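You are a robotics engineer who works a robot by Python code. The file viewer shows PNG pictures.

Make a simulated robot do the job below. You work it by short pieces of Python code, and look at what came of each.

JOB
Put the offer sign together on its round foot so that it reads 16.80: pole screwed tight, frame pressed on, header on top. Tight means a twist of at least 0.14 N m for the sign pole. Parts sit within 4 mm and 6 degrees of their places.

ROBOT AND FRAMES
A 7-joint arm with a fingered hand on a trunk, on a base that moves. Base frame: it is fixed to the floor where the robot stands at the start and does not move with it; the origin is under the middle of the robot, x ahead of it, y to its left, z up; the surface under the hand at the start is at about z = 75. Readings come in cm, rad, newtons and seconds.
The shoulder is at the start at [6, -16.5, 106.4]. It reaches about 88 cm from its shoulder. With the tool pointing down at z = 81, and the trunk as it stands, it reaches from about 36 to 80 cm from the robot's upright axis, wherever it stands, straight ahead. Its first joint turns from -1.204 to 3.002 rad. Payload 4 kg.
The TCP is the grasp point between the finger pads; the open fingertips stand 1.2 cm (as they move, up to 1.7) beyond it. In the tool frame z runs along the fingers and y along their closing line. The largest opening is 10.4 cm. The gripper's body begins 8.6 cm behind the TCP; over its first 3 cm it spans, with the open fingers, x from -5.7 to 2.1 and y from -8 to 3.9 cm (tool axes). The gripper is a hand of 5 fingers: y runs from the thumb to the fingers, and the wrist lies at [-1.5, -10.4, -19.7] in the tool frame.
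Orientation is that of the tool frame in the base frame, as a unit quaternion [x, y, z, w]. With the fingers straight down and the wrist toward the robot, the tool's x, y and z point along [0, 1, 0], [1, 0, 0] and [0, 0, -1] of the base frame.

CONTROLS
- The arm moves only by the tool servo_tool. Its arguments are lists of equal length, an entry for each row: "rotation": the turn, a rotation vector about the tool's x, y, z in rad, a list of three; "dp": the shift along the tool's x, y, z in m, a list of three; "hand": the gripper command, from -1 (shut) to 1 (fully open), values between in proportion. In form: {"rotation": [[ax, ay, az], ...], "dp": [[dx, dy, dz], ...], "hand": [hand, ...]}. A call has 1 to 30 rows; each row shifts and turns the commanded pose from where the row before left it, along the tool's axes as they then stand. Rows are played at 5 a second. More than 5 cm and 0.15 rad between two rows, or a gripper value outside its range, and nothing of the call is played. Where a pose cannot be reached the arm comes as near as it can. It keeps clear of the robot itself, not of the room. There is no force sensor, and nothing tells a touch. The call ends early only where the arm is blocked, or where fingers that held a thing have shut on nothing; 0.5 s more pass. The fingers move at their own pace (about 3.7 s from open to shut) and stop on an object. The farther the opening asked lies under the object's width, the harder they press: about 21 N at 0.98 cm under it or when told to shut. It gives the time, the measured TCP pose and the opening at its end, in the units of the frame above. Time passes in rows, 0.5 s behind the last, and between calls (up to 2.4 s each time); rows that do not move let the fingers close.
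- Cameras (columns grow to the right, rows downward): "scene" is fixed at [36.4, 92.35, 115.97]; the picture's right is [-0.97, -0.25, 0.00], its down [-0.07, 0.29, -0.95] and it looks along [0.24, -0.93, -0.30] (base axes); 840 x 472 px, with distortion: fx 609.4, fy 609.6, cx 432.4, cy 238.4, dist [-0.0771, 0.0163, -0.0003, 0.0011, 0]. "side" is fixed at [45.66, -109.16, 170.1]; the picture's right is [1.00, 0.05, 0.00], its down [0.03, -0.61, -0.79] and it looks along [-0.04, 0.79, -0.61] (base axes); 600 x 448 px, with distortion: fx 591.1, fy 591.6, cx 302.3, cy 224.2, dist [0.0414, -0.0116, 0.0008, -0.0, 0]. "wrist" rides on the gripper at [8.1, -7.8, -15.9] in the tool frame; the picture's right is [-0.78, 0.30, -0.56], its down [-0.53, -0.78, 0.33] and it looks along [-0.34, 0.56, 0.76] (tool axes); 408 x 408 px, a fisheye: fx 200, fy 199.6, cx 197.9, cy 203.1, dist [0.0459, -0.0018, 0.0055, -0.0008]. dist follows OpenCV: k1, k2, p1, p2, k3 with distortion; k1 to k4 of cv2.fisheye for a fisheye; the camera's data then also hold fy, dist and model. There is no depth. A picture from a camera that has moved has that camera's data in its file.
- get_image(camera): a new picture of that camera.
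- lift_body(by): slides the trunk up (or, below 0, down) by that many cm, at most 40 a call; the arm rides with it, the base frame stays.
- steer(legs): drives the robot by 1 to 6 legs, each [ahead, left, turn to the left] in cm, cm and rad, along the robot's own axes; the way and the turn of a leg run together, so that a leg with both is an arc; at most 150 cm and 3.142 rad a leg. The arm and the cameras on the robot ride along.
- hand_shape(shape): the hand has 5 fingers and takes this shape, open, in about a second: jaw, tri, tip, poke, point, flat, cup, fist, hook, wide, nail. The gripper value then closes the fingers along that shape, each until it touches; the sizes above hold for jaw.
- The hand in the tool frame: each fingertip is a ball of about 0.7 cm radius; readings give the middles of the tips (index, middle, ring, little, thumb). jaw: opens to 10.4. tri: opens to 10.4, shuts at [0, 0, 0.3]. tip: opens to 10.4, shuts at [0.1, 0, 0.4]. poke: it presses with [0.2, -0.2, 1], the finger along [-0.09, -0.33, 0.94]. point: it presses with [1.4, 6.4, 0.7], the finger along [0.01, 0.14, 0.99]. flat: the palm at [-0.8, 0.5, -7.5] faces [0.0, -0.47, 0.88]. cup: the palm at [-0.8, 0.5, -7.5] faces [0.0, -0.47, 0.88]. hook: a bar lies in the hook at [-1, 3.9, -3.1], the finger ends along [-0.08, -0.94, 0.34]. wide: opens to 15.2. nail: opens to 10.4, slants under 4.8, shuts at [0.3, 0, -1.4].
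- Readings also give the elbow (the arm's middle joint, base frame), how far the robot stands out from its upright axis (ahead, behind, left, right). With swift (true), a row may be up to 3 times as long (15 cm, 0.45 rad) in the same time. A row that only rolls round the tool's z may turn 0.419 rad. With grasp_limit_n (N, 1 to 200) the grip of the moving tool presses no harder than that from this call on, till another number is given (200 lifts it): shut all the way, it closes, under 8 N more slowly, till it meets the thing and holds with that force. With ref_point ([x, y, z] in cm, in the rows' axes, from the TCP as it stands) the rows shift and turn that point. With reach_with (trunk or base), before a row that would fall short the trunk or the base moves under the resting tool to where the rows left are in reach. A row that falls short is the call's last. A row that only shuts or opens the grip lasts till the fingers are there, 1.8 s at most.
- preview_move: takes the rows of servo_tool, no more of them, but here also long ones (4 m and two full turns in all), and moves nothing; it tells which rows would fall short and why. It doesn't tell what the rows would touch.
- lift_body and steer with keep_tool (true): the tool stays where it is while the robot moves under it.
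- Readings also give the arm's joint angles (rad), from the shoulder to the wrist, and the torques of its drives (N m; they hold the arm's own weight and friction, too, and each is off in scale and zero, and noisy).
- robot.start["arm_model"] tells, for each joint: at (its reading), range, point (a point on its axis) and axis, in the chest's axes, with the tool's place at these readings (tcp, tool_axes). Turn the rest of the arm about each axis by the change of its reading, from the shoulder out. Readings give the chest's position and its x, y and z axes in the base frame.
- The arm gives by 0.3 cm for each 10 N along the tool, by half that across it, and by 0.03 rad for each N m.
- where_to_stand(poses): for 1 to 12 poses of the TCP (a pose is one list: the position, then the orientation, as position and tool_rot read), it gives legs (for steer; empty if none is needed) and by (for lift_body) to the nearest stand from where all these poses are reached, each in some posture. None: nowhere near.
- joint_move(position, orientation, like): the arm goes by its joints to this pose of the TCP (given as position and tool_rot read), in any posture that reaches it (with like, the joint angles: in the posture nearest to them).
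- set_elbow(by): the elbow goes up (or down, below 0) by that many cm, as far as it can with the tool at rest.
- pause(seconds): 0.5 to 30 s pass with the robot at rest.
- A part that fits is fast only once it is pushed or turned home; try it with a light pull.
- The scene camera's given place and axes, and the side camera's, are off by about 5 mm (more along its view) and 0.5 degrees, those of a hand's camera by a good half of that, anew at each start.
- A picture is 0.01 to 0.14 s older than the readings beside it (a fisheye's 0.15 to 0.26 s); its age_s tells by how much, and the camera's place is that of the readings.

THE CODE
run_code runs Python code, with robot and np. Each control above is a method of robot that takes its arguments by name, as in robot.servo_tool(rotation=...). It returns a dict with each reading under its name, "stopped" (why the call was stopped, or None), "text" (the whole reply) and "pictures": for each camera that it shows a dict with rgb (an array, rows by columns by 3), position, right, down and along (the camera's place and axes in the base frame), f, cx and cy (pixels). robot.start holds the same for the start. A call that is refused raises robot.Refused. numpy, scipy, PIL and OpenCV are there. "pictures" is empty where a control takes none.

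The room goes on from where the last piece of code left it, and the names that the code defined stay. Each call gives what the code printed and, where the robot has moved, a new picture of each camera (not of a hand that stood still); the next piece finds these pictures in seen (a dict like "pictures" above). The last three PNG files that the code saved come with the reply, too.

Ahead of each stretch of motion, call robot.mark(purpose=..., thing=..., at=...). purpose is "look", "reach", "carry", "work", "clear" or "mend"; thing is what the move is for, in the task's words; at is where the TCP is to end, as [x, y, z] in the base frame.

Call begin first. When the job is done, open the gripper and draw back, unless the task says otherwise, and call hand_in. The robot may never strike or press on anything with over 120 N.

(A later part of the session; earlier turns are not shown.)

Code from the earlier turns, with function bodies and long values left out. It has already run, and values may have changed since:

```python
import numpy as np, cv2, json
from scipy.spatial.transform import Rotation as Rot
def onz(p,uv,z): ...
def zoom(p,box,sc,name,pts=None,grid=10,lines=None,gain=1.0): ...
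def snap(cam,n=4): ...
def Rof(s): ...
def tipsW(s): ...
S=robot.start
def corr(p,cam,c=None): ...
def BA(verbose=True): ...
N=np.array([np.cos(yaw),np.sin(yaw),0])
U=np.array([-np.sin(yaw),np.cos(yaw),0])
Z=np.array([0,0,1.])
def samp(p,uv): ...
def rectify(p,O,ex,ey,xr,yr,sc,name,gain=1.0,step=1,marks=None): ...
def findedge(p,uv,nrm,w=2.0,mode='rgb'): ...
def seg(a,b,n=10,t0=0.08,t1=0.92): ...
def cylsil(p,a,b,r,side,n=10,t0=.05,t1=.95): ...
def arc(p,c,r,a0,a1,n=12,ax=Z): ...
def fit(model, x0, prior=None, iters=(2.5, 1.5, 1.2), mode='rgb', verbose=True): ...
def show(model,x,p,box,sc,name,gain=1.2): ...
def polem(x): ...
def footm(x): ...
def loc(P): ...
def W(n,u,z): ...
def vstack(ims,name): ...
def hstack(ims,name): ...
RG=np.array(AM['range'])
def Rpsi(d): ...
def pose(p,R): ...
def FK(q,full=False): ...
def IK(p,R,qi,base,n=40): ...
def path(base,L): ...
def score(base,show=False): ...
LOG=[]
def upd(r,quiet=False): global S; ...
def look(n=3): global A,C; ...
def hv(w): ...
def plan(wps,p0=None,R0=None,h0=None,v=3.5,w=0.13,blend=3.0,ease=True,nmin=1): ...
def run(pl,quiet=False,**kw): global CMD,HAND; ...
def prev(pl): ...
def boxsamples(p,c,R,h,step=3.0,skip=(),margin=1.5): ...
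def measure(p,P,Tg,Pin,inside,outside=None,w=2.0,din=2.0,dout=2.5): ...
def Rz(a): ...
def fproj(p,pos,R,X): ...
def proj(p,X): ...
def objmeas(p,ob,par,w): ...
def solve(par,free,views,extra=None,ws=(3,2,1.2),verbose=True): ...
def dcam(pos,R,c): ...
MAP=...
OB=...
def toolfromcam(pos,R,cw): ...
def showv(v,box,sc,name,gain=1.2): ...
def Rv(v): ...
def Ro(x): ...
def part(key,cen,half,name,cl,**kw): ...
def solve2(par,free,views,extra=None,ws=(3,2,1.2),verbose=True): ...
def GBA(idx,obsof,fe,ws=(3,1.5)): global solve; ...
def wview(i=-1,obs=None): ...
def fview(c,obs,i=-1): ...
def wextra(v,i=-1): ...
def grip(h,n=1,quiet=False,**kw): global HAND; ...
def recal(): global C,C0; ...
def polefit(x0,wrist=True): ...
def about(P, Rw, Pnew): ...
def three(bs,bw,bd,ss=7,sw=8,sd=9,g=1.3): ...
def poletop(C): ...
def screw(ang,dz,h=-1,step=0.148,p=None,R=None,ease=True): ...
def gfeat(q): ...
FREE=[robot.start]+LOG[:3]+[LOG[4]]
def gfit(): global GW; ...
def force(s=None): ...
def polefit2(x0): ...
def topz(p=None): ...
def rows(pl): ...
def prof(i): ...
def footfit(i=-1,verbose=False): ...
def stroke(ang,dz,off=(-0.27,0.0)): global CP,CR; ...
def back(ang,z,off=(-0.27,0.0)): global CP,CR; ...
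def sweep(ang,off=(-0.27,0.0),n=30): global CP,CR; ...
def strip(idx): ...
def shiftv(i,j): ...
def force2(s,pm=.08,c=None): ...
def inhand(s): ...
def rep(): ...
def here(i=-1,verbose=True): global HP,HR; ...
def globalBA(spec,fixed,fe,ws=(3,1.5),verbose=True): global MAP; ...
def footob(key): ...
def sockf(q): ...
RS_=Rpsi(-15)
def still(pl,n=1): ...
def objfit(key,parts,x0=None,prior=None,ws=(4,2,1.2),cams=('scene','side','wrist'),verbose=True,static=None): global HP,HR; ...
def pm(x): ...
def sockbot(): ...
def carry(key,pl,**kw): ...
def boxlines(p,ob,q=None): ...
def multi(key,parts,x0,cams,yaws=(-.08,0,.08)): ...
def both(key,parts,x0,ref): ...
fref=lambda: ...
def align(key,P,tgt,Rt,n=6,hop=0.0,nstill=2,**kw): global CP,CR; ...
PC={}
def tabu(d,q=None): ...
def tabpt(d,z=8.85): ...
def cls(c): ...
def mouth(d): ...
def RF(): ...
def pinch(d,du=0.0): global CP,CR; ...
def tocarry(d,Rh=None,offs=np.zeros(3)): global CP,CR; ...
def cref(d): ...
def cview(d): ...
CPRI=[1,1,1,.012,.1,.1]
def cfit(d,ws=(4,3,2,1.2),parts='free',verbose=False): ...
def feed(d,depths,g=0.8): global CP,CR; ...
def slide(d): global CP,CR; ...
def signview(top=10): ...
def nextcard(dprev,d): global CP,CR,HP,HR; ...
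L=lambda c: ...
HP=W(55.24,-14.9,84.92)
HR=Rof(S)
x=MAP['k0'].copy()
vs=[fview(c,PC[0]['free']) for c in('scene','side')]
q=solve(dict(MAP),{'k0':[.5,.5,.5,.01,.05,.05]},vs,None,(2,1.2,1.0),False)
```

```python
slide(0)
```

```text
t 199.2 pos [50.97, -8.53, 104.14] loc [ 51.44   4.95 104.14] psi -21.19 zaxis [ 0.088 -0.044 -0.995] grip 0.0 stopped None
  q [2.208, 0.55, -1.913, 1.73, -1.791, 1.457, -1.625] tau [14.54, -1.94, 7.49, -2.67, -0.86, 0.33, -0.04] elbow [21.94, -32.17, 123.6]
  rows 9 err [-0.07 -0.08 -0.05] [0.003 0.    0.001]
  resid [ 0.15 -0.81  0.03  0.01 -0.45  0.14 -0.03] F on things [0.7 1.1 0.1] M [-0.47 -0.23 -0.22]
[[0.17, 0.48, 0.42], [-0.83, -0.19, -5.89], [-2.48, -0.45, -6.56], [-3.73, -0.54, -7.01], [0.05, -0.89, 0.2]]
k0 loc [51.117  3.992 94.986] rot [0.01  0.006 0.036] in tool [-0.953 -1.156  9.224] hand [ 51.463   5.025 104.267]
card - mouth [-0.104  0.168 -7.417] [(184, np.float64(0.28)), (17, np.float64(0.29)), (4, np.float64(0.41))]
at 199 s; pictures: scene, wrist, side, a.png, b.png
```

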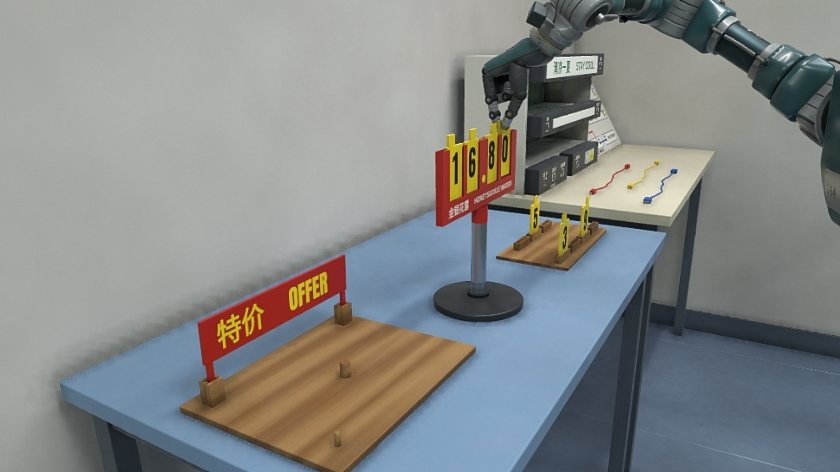

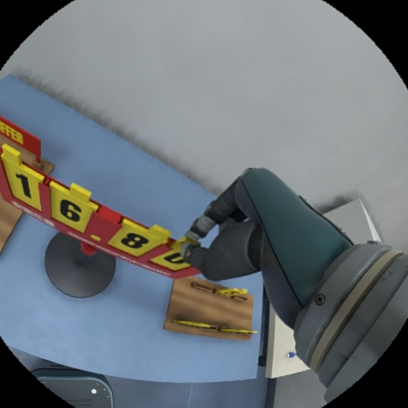

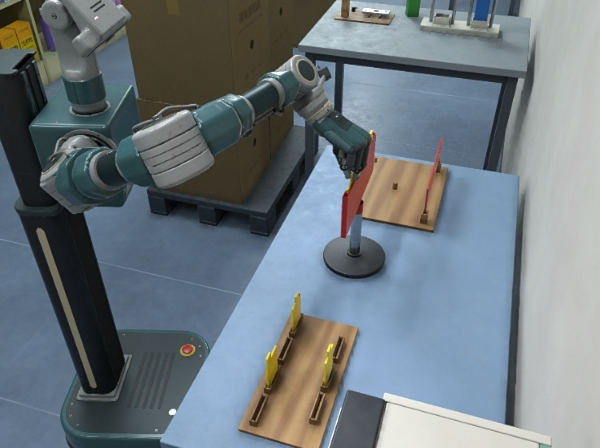

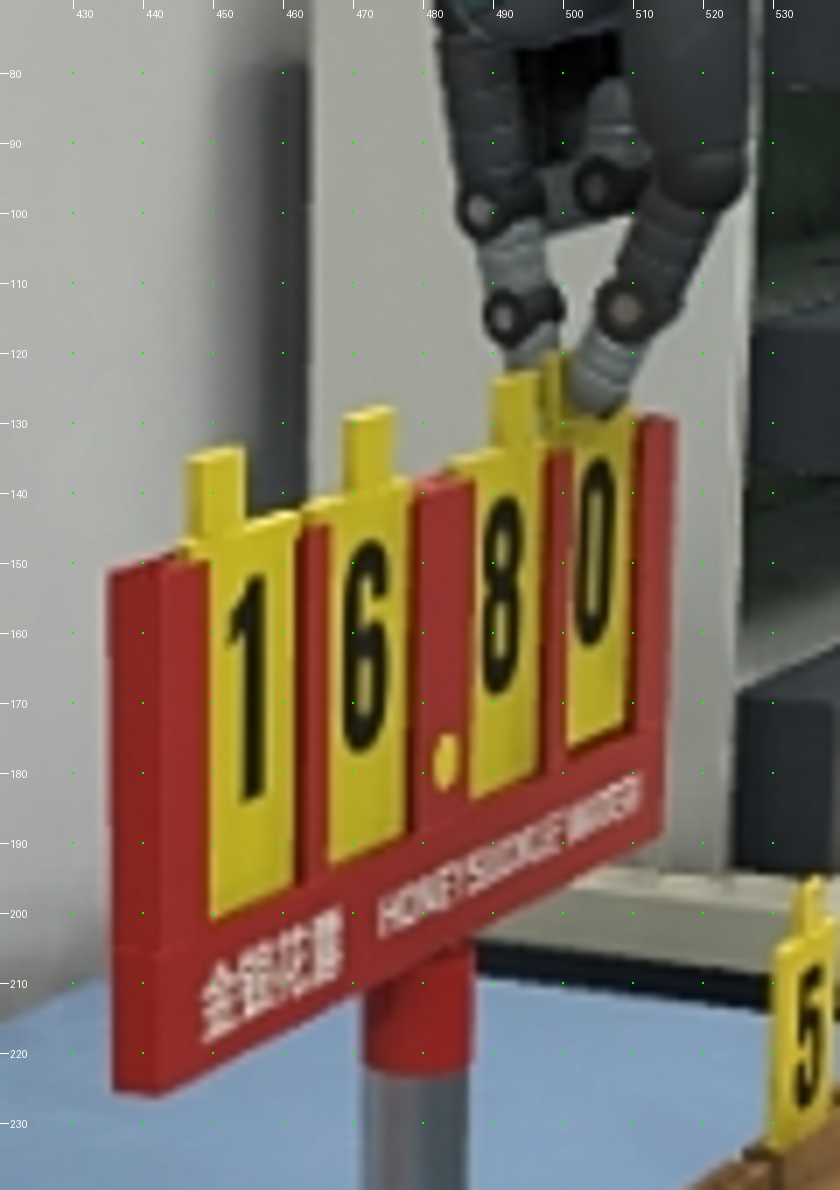

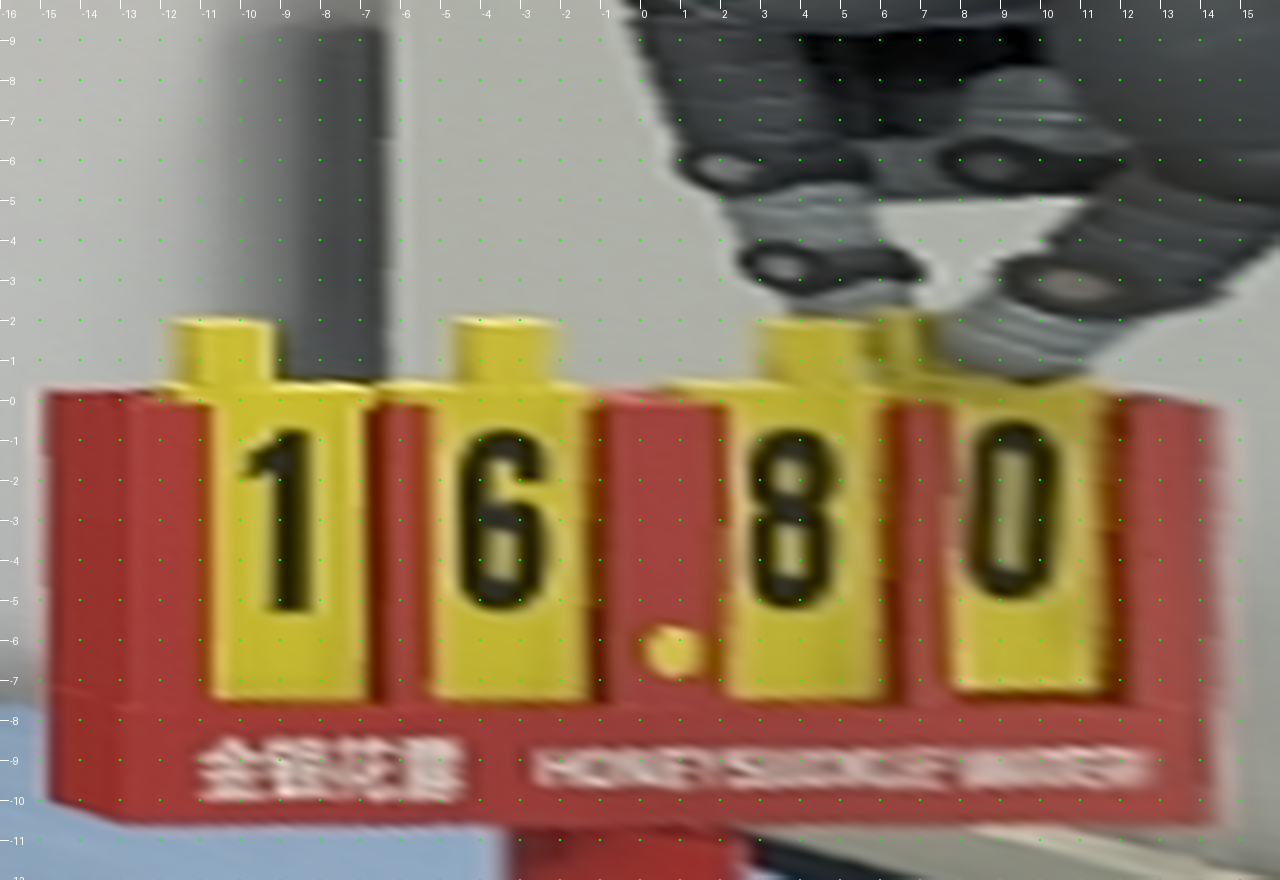

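```python
for r in LOG[::3]:
    print(r['t'],r['position'],r['joint angles'],r['elbow'],r['robot x, y, heading'],r['chest position'][2])
print('pallet corner',onz(C['side'],(270,233),0) if True else None, onz(C['side'],(150,205),0))
```

```text
1.8 [45.93, 39.3, 107.8] [1.969, 0.161, -1.379, 1.614, -1.812, 1.728, -1.73] [40.96, 4.69, 119.83] [-0.13, 14.59, 0.249] 106.44
8.4 [59.87, 42.08, 86.29] [1.639, 0.07, -1.679, 1.265, -2.126, 1.382, -1.7] [43.09, 8.31, 108.69] [-0.13, 14.64, 0.249] 106.35
18.5 [51.02, 0.31, 88.64] [2.025, 0.768, -2.164, 1.655, -1.168, 1.941, 0.11] [38.31, -15.56, 116.42] [-0.13, 14.64, 0.249] 106.41
28.7 [50.68, 0.56, 87.79] [2.122, 1.478, -2.103, 2.239, -1.883, 0.998, -2.527] [22.63, -31.32, 108.15] [-0.13, 14.64, 0.249] 106.43
39.1 [50.24, 0.51, 87.7] [2.145, 1.429, -2.154, 1.988, -1.196, 0.962, 2.602] [23.95, -30.18, 109.34] [-0.13, 14.64, 0.249] 106.41
52.2 [50.13, 0.36, 87.55] [2.136, 1.433, -2.149, 1.99, -1.194, 0.96, 2.601] [24.27, -30.87, 108.84] [-0.14, 14.64, 0.249] 106.37
66.0 [50.03, 0.41, 87.58] [2.157, 1.433, -2.169, 1.993, -1.197, 0.962, 2.606] [24.12, -30.64, 108.91] [-0.06, 14.9, 0.247] 106.27
75.0 [50.84, 0.51, 87.59] [2.079, 1.093, -2.115, 2.264, -2.044, 1.639, -1.121] [32.24, -24.26, 113.9] [-0.05, 14.89, 0.247] 106.36
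80.4 [50.23, -0.06, 87.57] [2.016, 1.103, -2.147, 1.604, -0.738, 1.48, 1.412] [32.58, -24.43, 112.78] [-0.06, 14.89, 0.247] 106.47
88.9 [50.41, 0.59, 87.48] [2.14, 1.484, -2.133, 2.251, -1.908, 0.997, -2.501] [22.62, -31.09, 108.16] [-0.05, 14.89, 0.247] 106.33
93.0 [50.68, 0.6, 87.47] [2.037, 1.105, -2.073, 2.269, -2.059, 1.656, -1.124] [32.04, -24.66, 113.17] [-0.07, 14.88, 0.247] 106.4
98.1 [50.47, -0.13, 86.56] [1.99, 0.892, -2.089, 2.03, -1.703, 1.881, -0.476] [36.77, -19.29, 114.58] [-0.06, 14.88, 0.246] 106.4
101.7 [50.72, 0.01, 86.71] [2.004, 0.831, -2.124, 1.904, -1.522, 1.899, -0.251] [37.56, -17.21, 115.39] [-0.06, 14.89, 0.247] 106.37
113.3 [53.11, -0.82, 103.33] [2.461, 1.148, -2.047, 2.086, -1.745, 1.621, -1.738] [27.66, -26.25, 117.85] [-0.05, 14.89, 0.247] 106.37
116.7 [52.97, -0.89, 102.51] [2.466, 1.169, -2.07, 2.128, -1.782, 1.592, -1.714] [27.05, -26.89, 117.52] [-0.05, 14.89, 0.247] 106.38
121.6 [53.08, -1.01, 101.93] [2.461, 1.166, -2.084, 2.138, -1.808, 1.6, -1.681] [27.39, -26.63, 117.34] [-0.05, 14.89, 0.247] 106.41
125.3 [53.07, -0.6, 99.96] [2.417, 1.171, -2.098, 2.182, -1.878, 1.585, -1.621] [27.84, -26.7, 116.74] [-0.05, 14.89, 0.247] 106.33
131.9 [39.0, -27.71, 107.53] [2.519, 1.129, -2.002, 2.019, -1.676, 1.642, -1.862] [7.37, -45.88, 119.2] [-8.77, 0.58, 0.008] 106.39
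141.2 [34.78, -44.13, 84.92] [2.203, 1.808, -2.15, 2.059, -2.04, 1.131, -2.515] [-6.76, -49.76, 102.28] [-8.79, 0.55, 0.008] 106.44
148.9 [55.17, 9.49, 110.53] [2.155, 0.005, -1.792, 1.031, -1.611, 1.518, -1.869] [25.78, -14.28, 124.95] [-8.79, 0.55, 0.008] 106.53
157.5 [45.03, -44.83, 84.98] [1.93, 1.459, -2.007, 1.735, -1.936, 0.951, -2.464] [2.83, -49.93, 107.5] [-8.79, 0.55, 0.008] 106.38
165.6 [53.58, 2.71, 111.69] [2.215, 0.204, -1.801, 1.262, -1.613, 1.532, -1.817] [25.01, -21.11, 126.58] [-8.79, 0.55, 0.008] 106.42
170.9 [53.74, 2.95, 103.97] [2.138, 0.239, -1.876, 1.419, -1.688, 1.438, -1.655] [25.9, -22.4, 124.26] [-8.79, 0.55, 0.008] 106.42
180.4 [52.02, -5.37, 112.13] [2.255, 0.431, -1.81, 1.454, -1.616, 1.522, -1.861] [22.22, -28.75, 126.27] [-8.79, 0.55, 0.008] 106.48
184.7 [52.08, -5.33, 103.9] [2.169, 0.454, -1.887, 1.585, -1.689, 1.463, -1.644] [23.92, -29.46, 123.28] [-8.79, 0.54, 0.008] 106.48
191.4 [49.17, -29.07, 84.87] [1.936, 1.124, -2.077, 1.864, -2.082, 1.045, -1.957] [13.03, -46.43, 111.48] [-8.79, 0.55, 0.008] 106.42
197.3 [50.94, -8.46, 110.19] [2.285, 0.518, -1.871, 1.616, -1.698, 1.51, -1.744] [20.8, -31.36, 125.94] [-8.79, 0.55, 0.008] 106.52
pallet corner [ 20.567 100.558   0.   ] [-39.682 119.446   0.   ]
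at 199 s; pictures: none, as the robot has not moved
```

```python
for r in [LOG[3],LOG[-1],LOG[-6],LOG[42]]:
    b=list(r['robot x, y, heading'])+[r['chest position'][2]]
    q_,e,el=IK(r['position'],Rof(r),r['joint angles'],b,40); print(el.round(1),r['elbow'])
SIGNP=np.array([W(51.2,u,102.4) for u in np.linspace(-.5,26.7,12)]+[W(51.2,u,104.4) for u in(24.3,16,8,5)])
def segd(P,a,b):
    t=np.clip((P-a)@(b-a)/((b-a)@(b-a)),0,1); return np.linalg.norm(P-(a+t[:,None]*(b-a)),axis=1).min()
def clr(q_,base):
    _,_,pts,_=FK(q_,True); Rb=Rot.from_euler('z',base[2]).as_matrix(); P=pts@Rb.T+np.array([base[0],base[1],base[3]])
    return min(segd(SIGNP,P[i],P[i+1]) for i in range(1,6))
PG=W(64.95,44.07,85.0); PP=W(51.18,13.07,108.3)
qn=np.array(S['joint angles'])
for base in [(0,15,.25,118.4),(0,15,.25,126.4),(0,15,.25,130.4),(2,22,.15,126.4),(3,25,0.1,126.4),(4,30,0,126.4),(4,30,0,120),(2,28,0.008,124.4),(2,28,0.008,128.4),(0,30,.008,124.4),(3,35,.008,124.4),(0,25,.25,124.4)]:
    out=[]
    q_=qn
    for p in(PG+Z*20,PG,PP+Z*6,PP):
        q_,e,el=IK(p,RS_,q_,base,40); out.append((round(e,3),round(np.minimum(q_-RG[:,0],RG[:,1]-q_).min(),2),round(q_[3],2),round(clr(q_,base),1)))
    print(base,'n %.1f'%loc([base[0],base[1],0])[0],[tuple(map(float,o)) for o in out[1:]])
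```

```text
[ 42.2   8.9 110.1] [43.09, 8.31, 108.69]
[ 21.9 -32.5 122.7] [21.94, -32.17, 123.6]
[ 12.8 -46.  106.6] [13.53, -46.15, 111.45]
[ 27.7 -27.  115.1] [27.05, -26.89, 117.52]
(0, 15, 0.25, 118.4) n -3.9 [(0.0, 0.6, 0.85, 6.8), (0.0, 0.37, 2.1, 26.5), (0.0, 0.33, 2.18, 20.8)]
(0, 15, 0.25, 126.4) n -3.9 [(0.0, 0.5, 0.63, 9.2), (0.0, 0.32, 2.2, 26.5), (0.0, 0.29, 2.23, 20.8)]
(0, 15, 0.25, 130.4) n -3.9 [(0.0, 0.37, 0.4, 10.6), (0.0, 0.29, 2.22, 26.5), (0.0, 0.29, 2.23, 20.8)]
(2, 22, 0.15, 126.4) n -3.8 [(0.0, 0.61, 0.89, 9.1), (0.0, 0.32, 2.2, 26.5), (0.0, 0.29, 2.23, 20.8)]
(3, 25, 0.1, 126.4) n -3.6 [(0.0, 0.58, 0.97, 9.2), (0.0, 0.33, 2.18, 26.5), (0.0, 0.3, 2.21, 20.8)]
(4, 30, 0, 126.4) n -3.9 [(0.0, 0.57, 1.01, 9.6), (0.0, 0.4, 2.12, 26.5), (0.0, 0.37, 2.14, 20.8)]
(4, 30, 0, 120) n -3.9 [(0.0, 0.62, 1.14, 7.9), (0.0, 0.47, 2.05, 26.5), (0.0, 0.4, 2.11, 20.8)]
(2, 28, 0.008, 124.4) n -5.3 [(0.0, 0.57, 0.9, 9.5), (0.0, 0.45, 2.06, 26.5), (0.0, 0.41, 2.1, 20.8)]
(2, 28, 0.008, 128.4) n -5.3 [(0.0, 0.52, 0.78, 10.5), (0.0, 0.42, 2.09, 26.5), (0.0, 0.41, 2.11, 20.8)]
(0, 30, 0.008, 124.4) n -7.8 [(0.0, 0.56, 0.78, 10.2), (0.0, 0.55, 1.97, 26.5), (0.0, 0.51, 2.01, 20.8)]
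(3, 35, 0.008, 124.4) n -6.2 [(0.0, 0.59, 1.07, 9.9), (0.0, 0.52, 1.99, 26.5), (0.0, 0.48, 2.03, 20.8)]
(0, 25, 0.25, 124.4) n -6.5 [(0.0, 0.62, 1.0, 9.0), (0.0, 0.38, 2.13, 26.5), (0.0, 0.34, 2.17, 20.8)]
at 199 s; pictures: none, as the robot has not moved
```

```python
for base in [(2,36,.008,118.4),(2,40,.008,118.4),(0,38,.008,118.4),(0,38,.008,120.4),(-1,36,.008,120.4),(0,34,.008,122.4),(2,44,.008,116.4),(0,42,.008,118.4)]:
    out=[]
    q_=qn
    for p in(PG+Z*20,PG,PP+Z*6,PP):
        q_,e,el=IK(p,RS_,q_,base,40); out.append((round(e,3),round(np.minimum(q_-RG[:,0],RG[:,1]-q_).min(),2),round(q_[3],2),round(clr(q_,base),1)))
    print(base,'n %.1f'%loc([base[0],base[1],0])[0],[tuple(map(float,o)) for o in out[1:]])
for r in LOG:
    if r['shape']=='tri' and r['t']>102: print(r['t'],r['grip_width'],r['fingertips'])
```

```text
(2, 36, 0.008, 118.4) n -7.4 [(0.0, 0.67, 1.13, 8.9), (0.0, 0.54, 1.87, 26.5), (0.0, 0.57, 1.94, 20.8)]
(2, 40, 0.008, 118.4) n -8.4 [(0.0, 0.67, 1.15, 9.4), (0.0, 0.49, 1.8, 26.5), (0.0, 0.54, 1.87, 20.8)]
(0, 38, 0.008, 118.4) n -9.8 [(0.0, 0.71, 1.01, 9.7), (0.0, 0.54, 1.77, 26.5), (0.0, 0.59, 1.84, 20.8)]
(0, 38, 0.008, 120.4) n -9.8 [(0.0, 0.69, 0.98, 10.1), (0.0, 0.56, 1.8, 26.5), (0.0, 0.61, 1.86, 20.8)]
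(-1, 36, 0.008, 120.4) n -10.3 [(0.0, 0.71, 0.89, 10.2), (0.0, 0.61, 1.8, 26.5), (0.0, 0.65, 1.86, 20.8)]
(0, 34, 0.008, 122.4) n -8.8 [(0.0, 0.67, 0.9, 10.1), (0.0, 0.62, 1.89, 26.5), (0.0, 0.57, 1.94, 20.8)]
(2, 44, 0.008, 116.4) n -9.5 [(0.0, 0.7, 1.18, 9.7), (0.0, 0.35, 1.67, 26.5), (0.0, 0.4, 1.75, 20.8)]
(0, 42, 0.008, 118.4) n -10.9 [(0.0, 0.72, 1.03, 10.3), (0.0, 0.42, 1.69, 26.5), (0.0, 0.47, 1.76, 20.8)]
106.3 3.62 [[0.96, 2.61, 0.36], [-0.81, 2.56, 0.4], [-2.49, -0.72, -5.48], [-3.58, -0.75, -6.2], [0.07, -2.56, 0.28]]
108.6 0.45 [[0.73, 0.78, 0.42], [-0.9, 0.87, 0.27], [-2.38, -0.73, -6.09], [-3.63, -0.64, -6.75], [-0.11, -1.21, 0.24]]
113.3 0.27 [[1.18, 0.7, 0.4], [-0.8, 0.81, 0.3], [-2.53, -0.44, -6.64], [-3.69, -0.51, -7.12], [0.14, -1.33, 0.38]]
113.9 0.27 [[1.18, 0.7, 0.4], [-0.83, 0.92, 0.34], [-2.53, -0.44, -6.64], [-3.69, -0.51, -7.12], [0.14, -1.33, 0.38]]
115.4 0.36 [[0.71, 0.86, 0.62], [-0.8, 0.75, 0.26], [-2.53, -0.44, -6.64], [-3.69, -0.51, -7.12], [0.08, -1.15, 0.41]]
116.7 0.27 [[1.32, 0.4, 0.26], [-0.85, 1.16, 0.37], [-2.53, -0.44, -6.64], [-3.69, -0.51, -7.12], [-0.28, -1.23, 0.23]]
118.7 0.24 [[0.87, 0.67, 0.38], [-0.76, 0.79, 0.35], [-2.53, -0.44, -6.64], [-3.69, -0.51, -7.12], [0.12, -1.34, 0.4]]
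120.4 0.31 [[0.95, 0.72, 0.42], [-0.81, 0.98, 0.35], [-2.53, -0.44, -6.64], [-3.69, -0.51, -7.12], [0.0, -1.39, 0.25]]
121.6 0.38 [[0.95, 0.72, 0.42], [-0.81, 0.98, 0.35], [-2.53, -0.44, -6.64], [-3.69, -0.51, -7.12], [0.0, -1.39, 0.25]]
123.2 0.4 [[0.95, 0.72, 0.42], [-0.74, 0.99, 0.44], [-2.53, -0.44, -6.64], [-3.69, -0.51, -7.12], [0.0, -1.39, 0.25]]
124.3 0.5 [[0.68, 0.78, 0.45], [-0.93, 0.83, 0.47], [-2.53, -0.44, -6.64], [-3.69, -0.51, -7.12], [-0.07, -1.3, 0.26]]
125.3 0.51 [[0.68, 0.78, 0.45], [-0.93, 0.83, 0.47], [-2.53, -0.44, -6.64], [-3.69, -0.51, -7.12], [-0.07, -1.3, 0.26]]
126.4 0.38 [[0.68, 0.78, 0.45], [-0.93, 0.83, 0.47], [-2.53, -0.44, -6.64], [-3.69, -0.51, -7.12], [0.04, -1.32, 0.31]]
130.0 3.27 [[0.84, 2.41, 0.52], [-0.83, 2.51, 0.41], [-2.54, -0.68, -5.6], [-3.72, -0.98, -6.16], [-0.02, -2.58, 0.41]]
131.9 3.27 [[0.84, 2.41, 0.52], [-0.83, 2.51, 0.41], [-2.54, -0.68, -5.6], [-3.72, -0.98, -6.16], [-0.02, -2.58, 0.41]]
at 199 s; pictures: none, as the robot has not moved
```

```python
run(((HP,HR),[(HP-Z*.18,HR,-1)]),quiet=True)
robot.mark(purpose='clear',thing='digit card 0',at=[float(a) for a in HP+Z*11.8])
grip(hv(2.6),1,True); print(S['grip_width'],S['fingertips'])
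assert S['grip_width']>1.5
upd(robot.lift_body(by=12))
robot.mark(purpose='reach',thing='header',at=[float(a) for a in PG])
upd(robot.steer(legs=[[9.1,37.4,0]])); print(S['robot x, y, heading'],S['chest position'])
look(); signview(4)
```

```text
2.47 [[0.08, 2.0, 0.52], [-0.82, -0.42, -4.83], [-2.57, -0.7, -5.58], [-3.65, -0.8, -6.08], [-0.02, -2.11, 0.38]]
t 203.4 pos [51.09, -8.43, 115.85] loc [ 51.53   5.08 115.85] psi -21.19 zaxis [ 0.088 -0.044 -0.995] grip 2.47 stopped None
  q [2.211, 0.546, -1.925, 1.731, -1.789, 1.445, -1.621] tau [15.41, -1.42, 7.82, -3.01, -0.75, 0.33, -0.11] elbow [22.2, -32.29, 135.57]
t 206.0 pos [59.83, 28.15, 116.02] loc [ 50.51  42.68 116.02] psi -21.10 zaxis [ 0.09  -0.043 -0.995] grip 2.47 stopped None
  q [2.213, 0.55, -1.925, 1.733, -1.787, 1.447, -1.623] tau [14.42, -2.68, 7.77, -2.89, -0.75, 0.2, 0.0] elbow [30.43, 4.23, 136.04]
[0.11, 36.97, 0.013] [0.27, 36.33, 118.41]
at 206 s; pictures: scene, wrist, side, a.png, b.png
```

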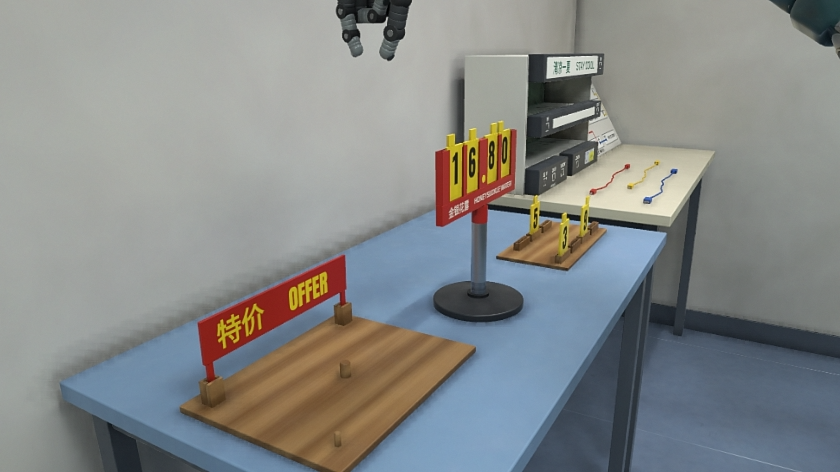

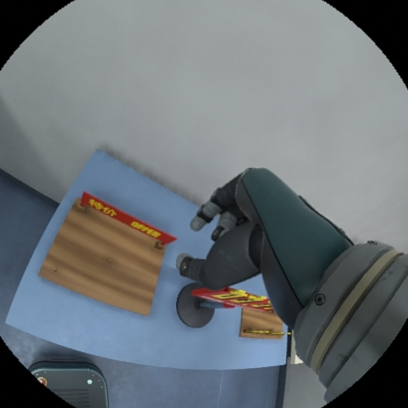

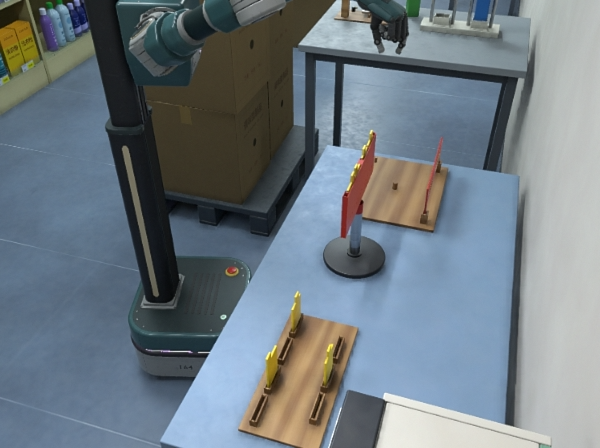

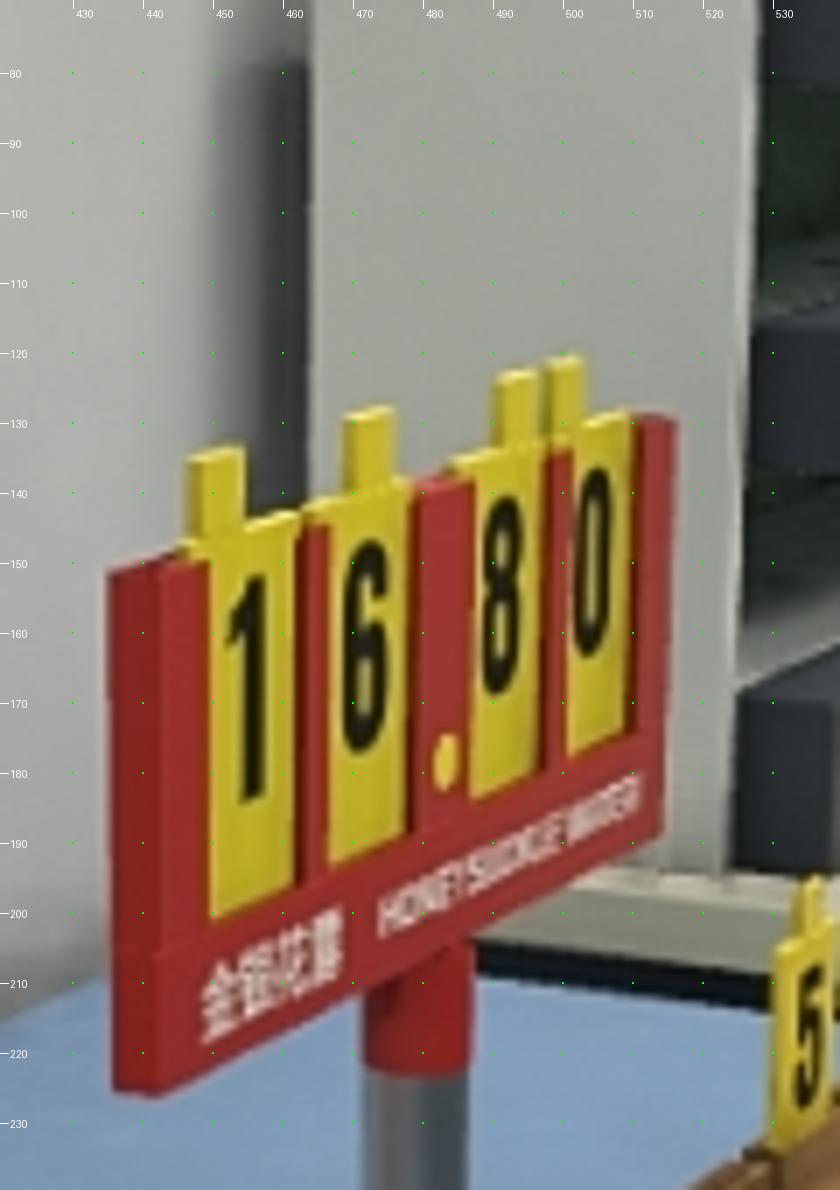

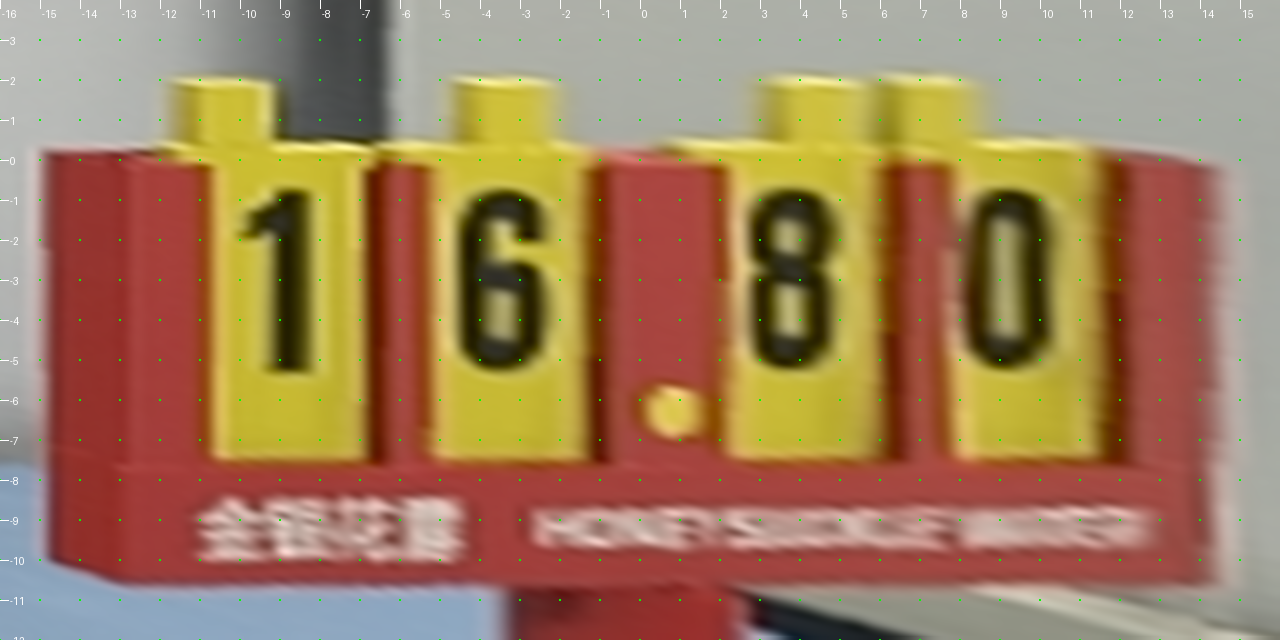

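```python
v=here()
print(MAP['hdd'],MAP['frd'])
hd0=MAP['hd'].copy()
vs=objfit('hd',[OB['hd']],prior=[.2,.2,.1,.005,.02,.005],ws=(3,2,1.2),verbose=False)
zoom(C['wrist'],(60,170,200,270),7,'a.png',lines=boxlines(C['wrist'],OB['hd']))
zoom(C['scene'],(185,245,365,415),6,'b.png',lines=boxlines(C['scene'],OB['hd']))
```

```text
here [ 59.768  28.39  115.994] loc [ 50.384  42.892 115.994] d [-0.062  0.24  -0.026] psi -21.10 z [ 0.088 -0.041 -0.995] n 231 rms 0.29 [0.057 0.05  0.045]
[ 0.191 13.445  5.418] [ 0.548 13.491 10.431]
hd loc [64.997 44.029 86.691] rot [-0.    -0.023 -0.003] in tool [ 2.889 11.485 30.568] hand [ 50.388  42.889 116.016]
at 206 s; pictures: a.png, b.png
```

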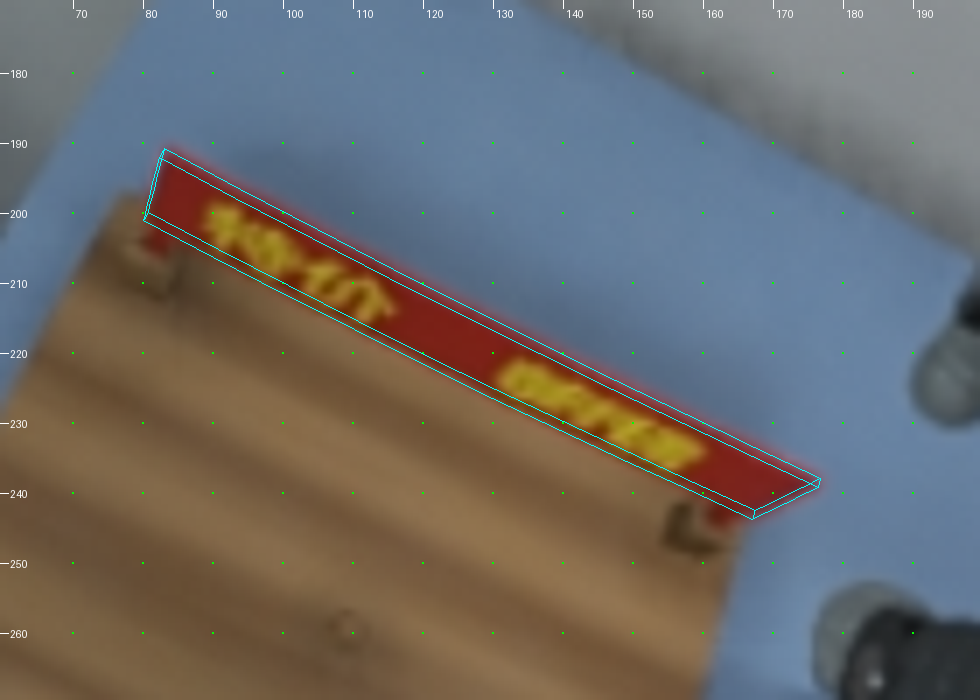

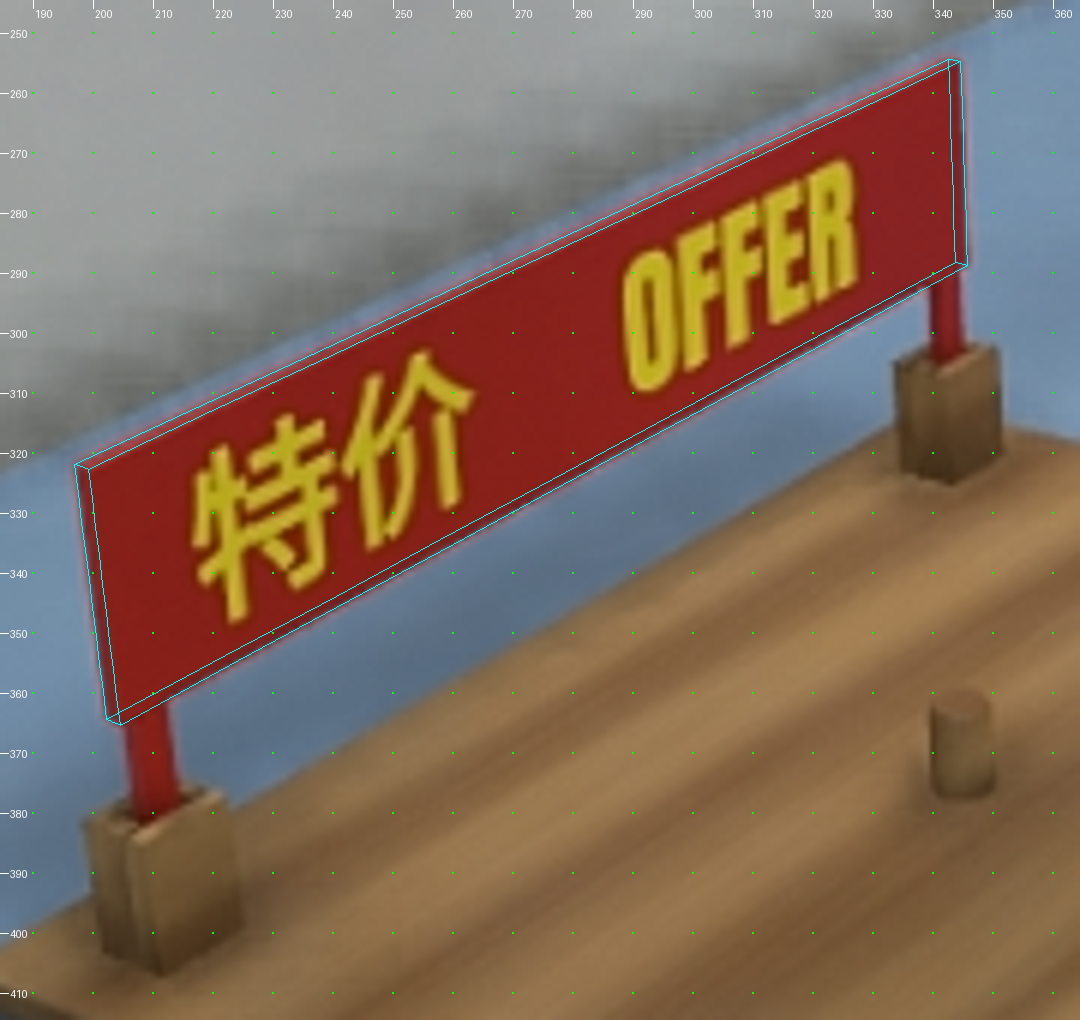

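```python
MAP['hd']=(MAP['hd']+hd0)/2
PG=W(65.25,44.05,84.95)
robot.mark(purpose='reach',thing='header',at=[float(a) for a in PG])
upd(robot.hand_shape(shape='tri'),True); HAND=1.0
pl=still(plan([(PG+Z*8.5,RS_,hv(3.2)),(PG,RS_,hv(3.0))],HP,HR,v=3.6,blend=3.5),2); prev(pl)
run(pl); CP,CR=CMD; look(); FREE.append(S); gfit(); print(S['fingertips'])
print('clear',clr(np.array(S['joint angles']),list(S['robot x, y, heading'])+[S['chest position'][2]]))
vs=objfit('hd',[OB['hd']],prior=[.05,.05,.03,.002,.01,.002],ws=(5,3,2,1.2),verbose=False)
zoom(C['wrist'],(40,130,300,330),4,'a.png',lines=boxlines(C['wrist'],OB['hd']))
zoom(C['scene'],(185,225,365,415),5,'b.png',lines=boxlines(C['scene'],OB['hd']))
```

```text
every row is in reach
fingertips at the last pose, as now bent (base frame): [[80.2, 24.8, 84.6], [79.5, 23.1, 84.5], [73.1, 23.2, 90.4], [72.7, 22.2, 91.1], [68.7, 26.9, 84.7]]
t 210.7 pos [74.46, 25.5, 85.04] loc [65.32 43.9  85.04] psi -15.27 zaxis [ 0.001 -0.004 -1.   ] grip 3.09 stopped None
  q [1.573, 0.346, -2.066, 1.033, -1.993, 0.843, -1.845] tau [20.57, -0.02, 6.44, -1.46, -0.49, 0.04, -0.08] elbow [39.07, 11.01, 117.3]
  rows 14 err [ 0.03 -0.16  0.09] [-0.004 -0.001 -0.005]
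[[0.88, 2.2, 0.39], [-0.92, 2.3, 0.4], [-2.5, -0.68, -5.56], [-3.67, -0.81, -6.15], [-0.03, -2.35, 0.35]]
clear 11.400840688562951
hd loc [64.982 44.062 86.715] rot [ 0.    -0.018 -0.002] in tool [-0.001 -0.386 -1.879] hand [65.372 44.06  84.836]
at 211 s; pictures: scene, wrist, side, a.png, b.png
```

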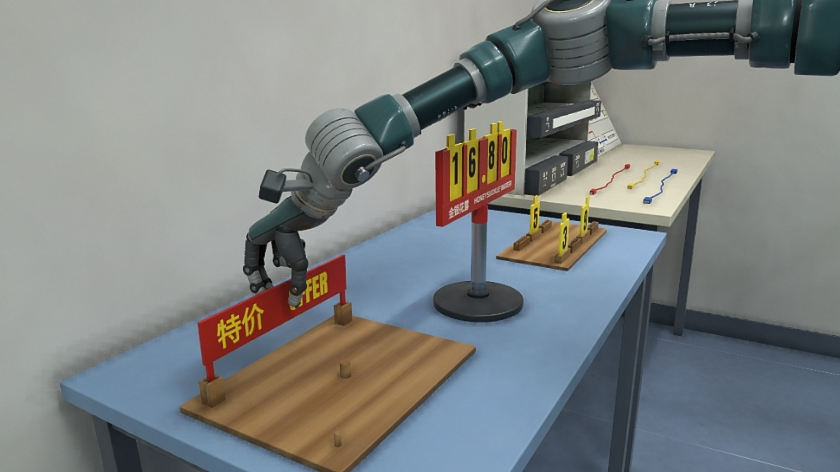

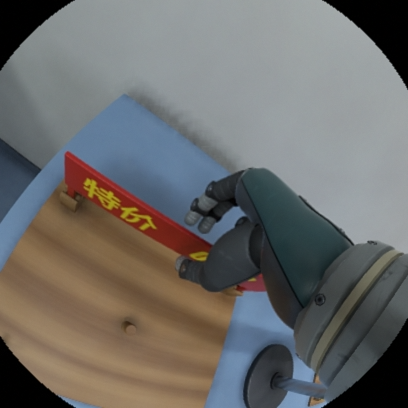

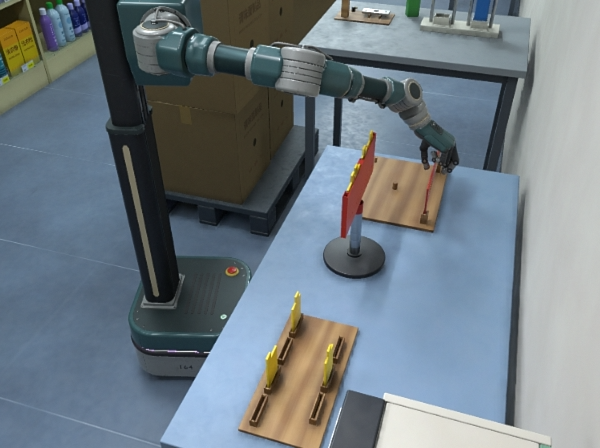

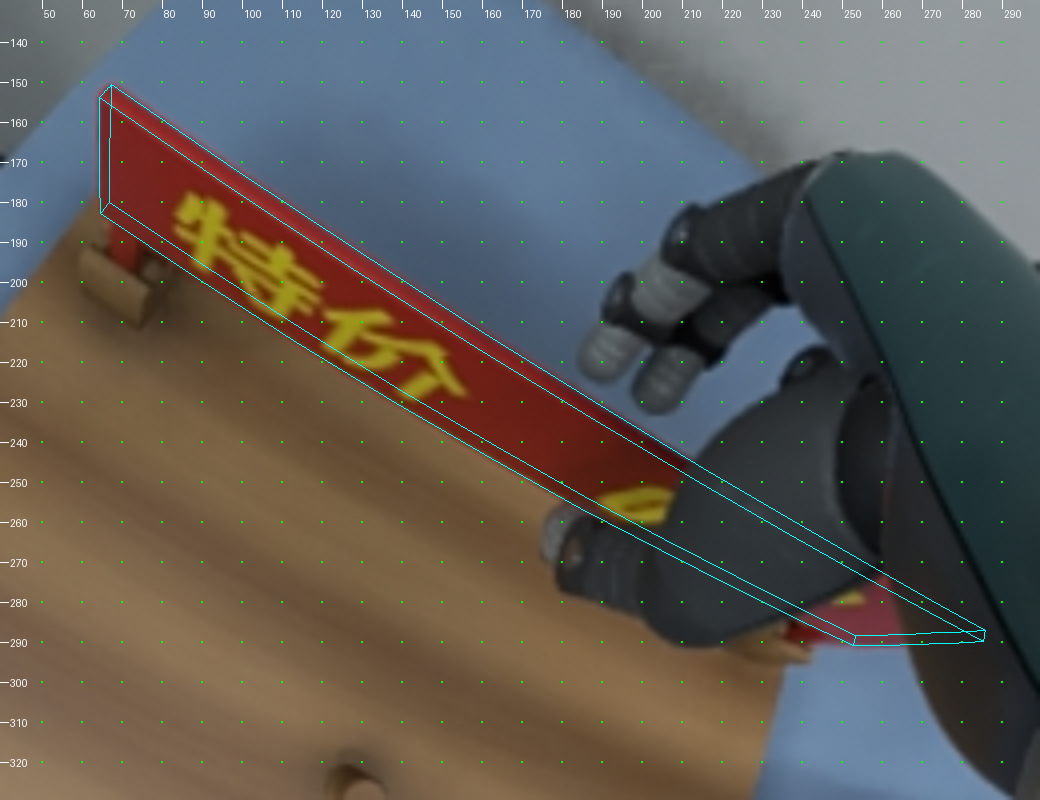

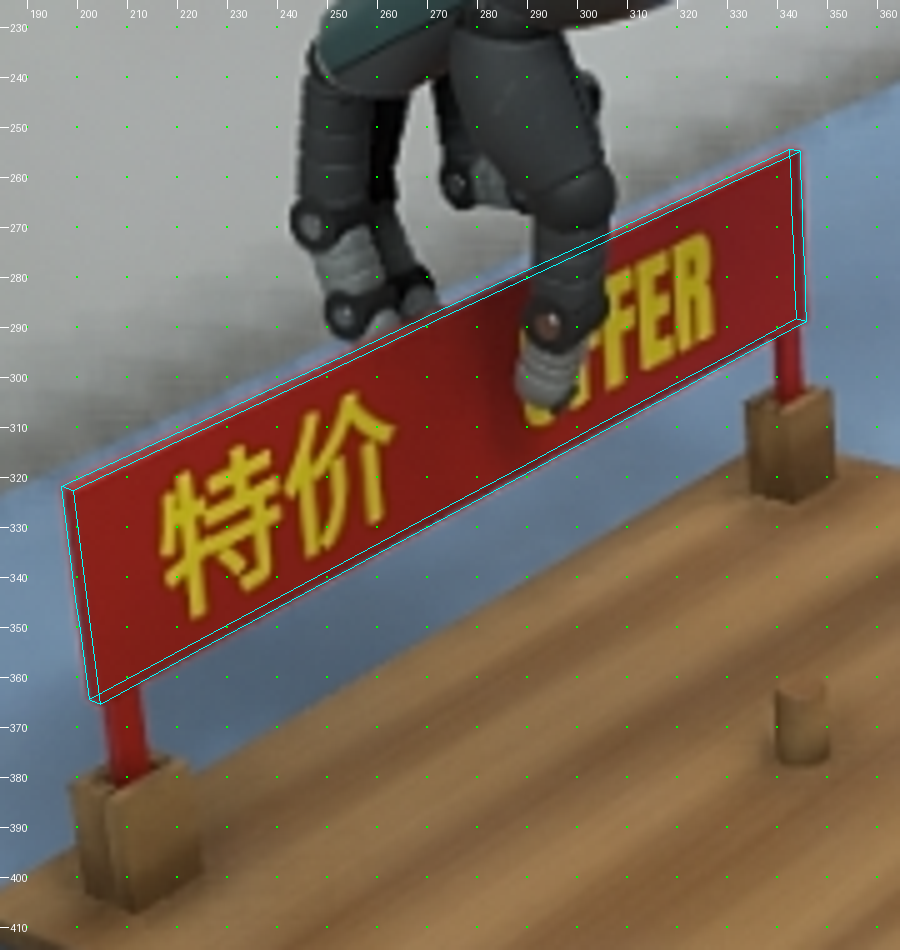

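```python
run(((HP,HR),[(HP-N*.1,HR,hv(2.0)),(HP-N*.1,HR,-1)]),grasp_limit_n=10); CP,CR=CMD; print(S['fingertips']); force(); look()
vs=objfit('hd',[OB['hd']],prior=[.3,.2,.05,.003,.05,.02],ws=(5,3,2,1.2),verbose=False)
zoom(C['wrist'],(40,130,300,330),4,'a.png',lines=boxlines(C['wrist'],OB['hd']))
zoom(C['scene'],(185,225,365,415),5,'b.png',lines=boxlines(C['scene'],OB['hd']))
```

```text
t 213.2 pos [74.26, 25.43, 84.82] loc [65.15 43.78 84.82] psi -15.11 zaxis [ 0.002 -0.006 -1.   ] grip 0.0 stopped None
  q [1.573, 0.346, -2.068, 1.038, -1.997, 0.845, -1.84] tau [21.32, -0.16, 6.61, -1.59, -0.56, 0.05, -0.02] elbow [39.07, 11.01, 117.3]
  rows 2 err [-0.19 -0.24 -0.02] [-0.004 -0.    -0.   ]
[[0.91, 0.8, 0.34], [-0.78, 0.8, 0.52], [-2.51, -0.65, -6.11], [-3.66, -0.72, -6.73], [0.01, -0.67, 0.32]]
  resid [ 1.   -0.37  0.05 -0.16  0.01  0.02  0.01] F on things [-0.3  0.2  1.4] M [-0.03  0.09 -0.04]
hd loc [65.245 44.101 86.733] rot [ 0.     0.012 -0.003] in tool [ 0.149  0.042 -1.919] hand [65.208 43.946 84.814]
at 213 s; pictures: scene, wrist, side, a.png, b.png
```

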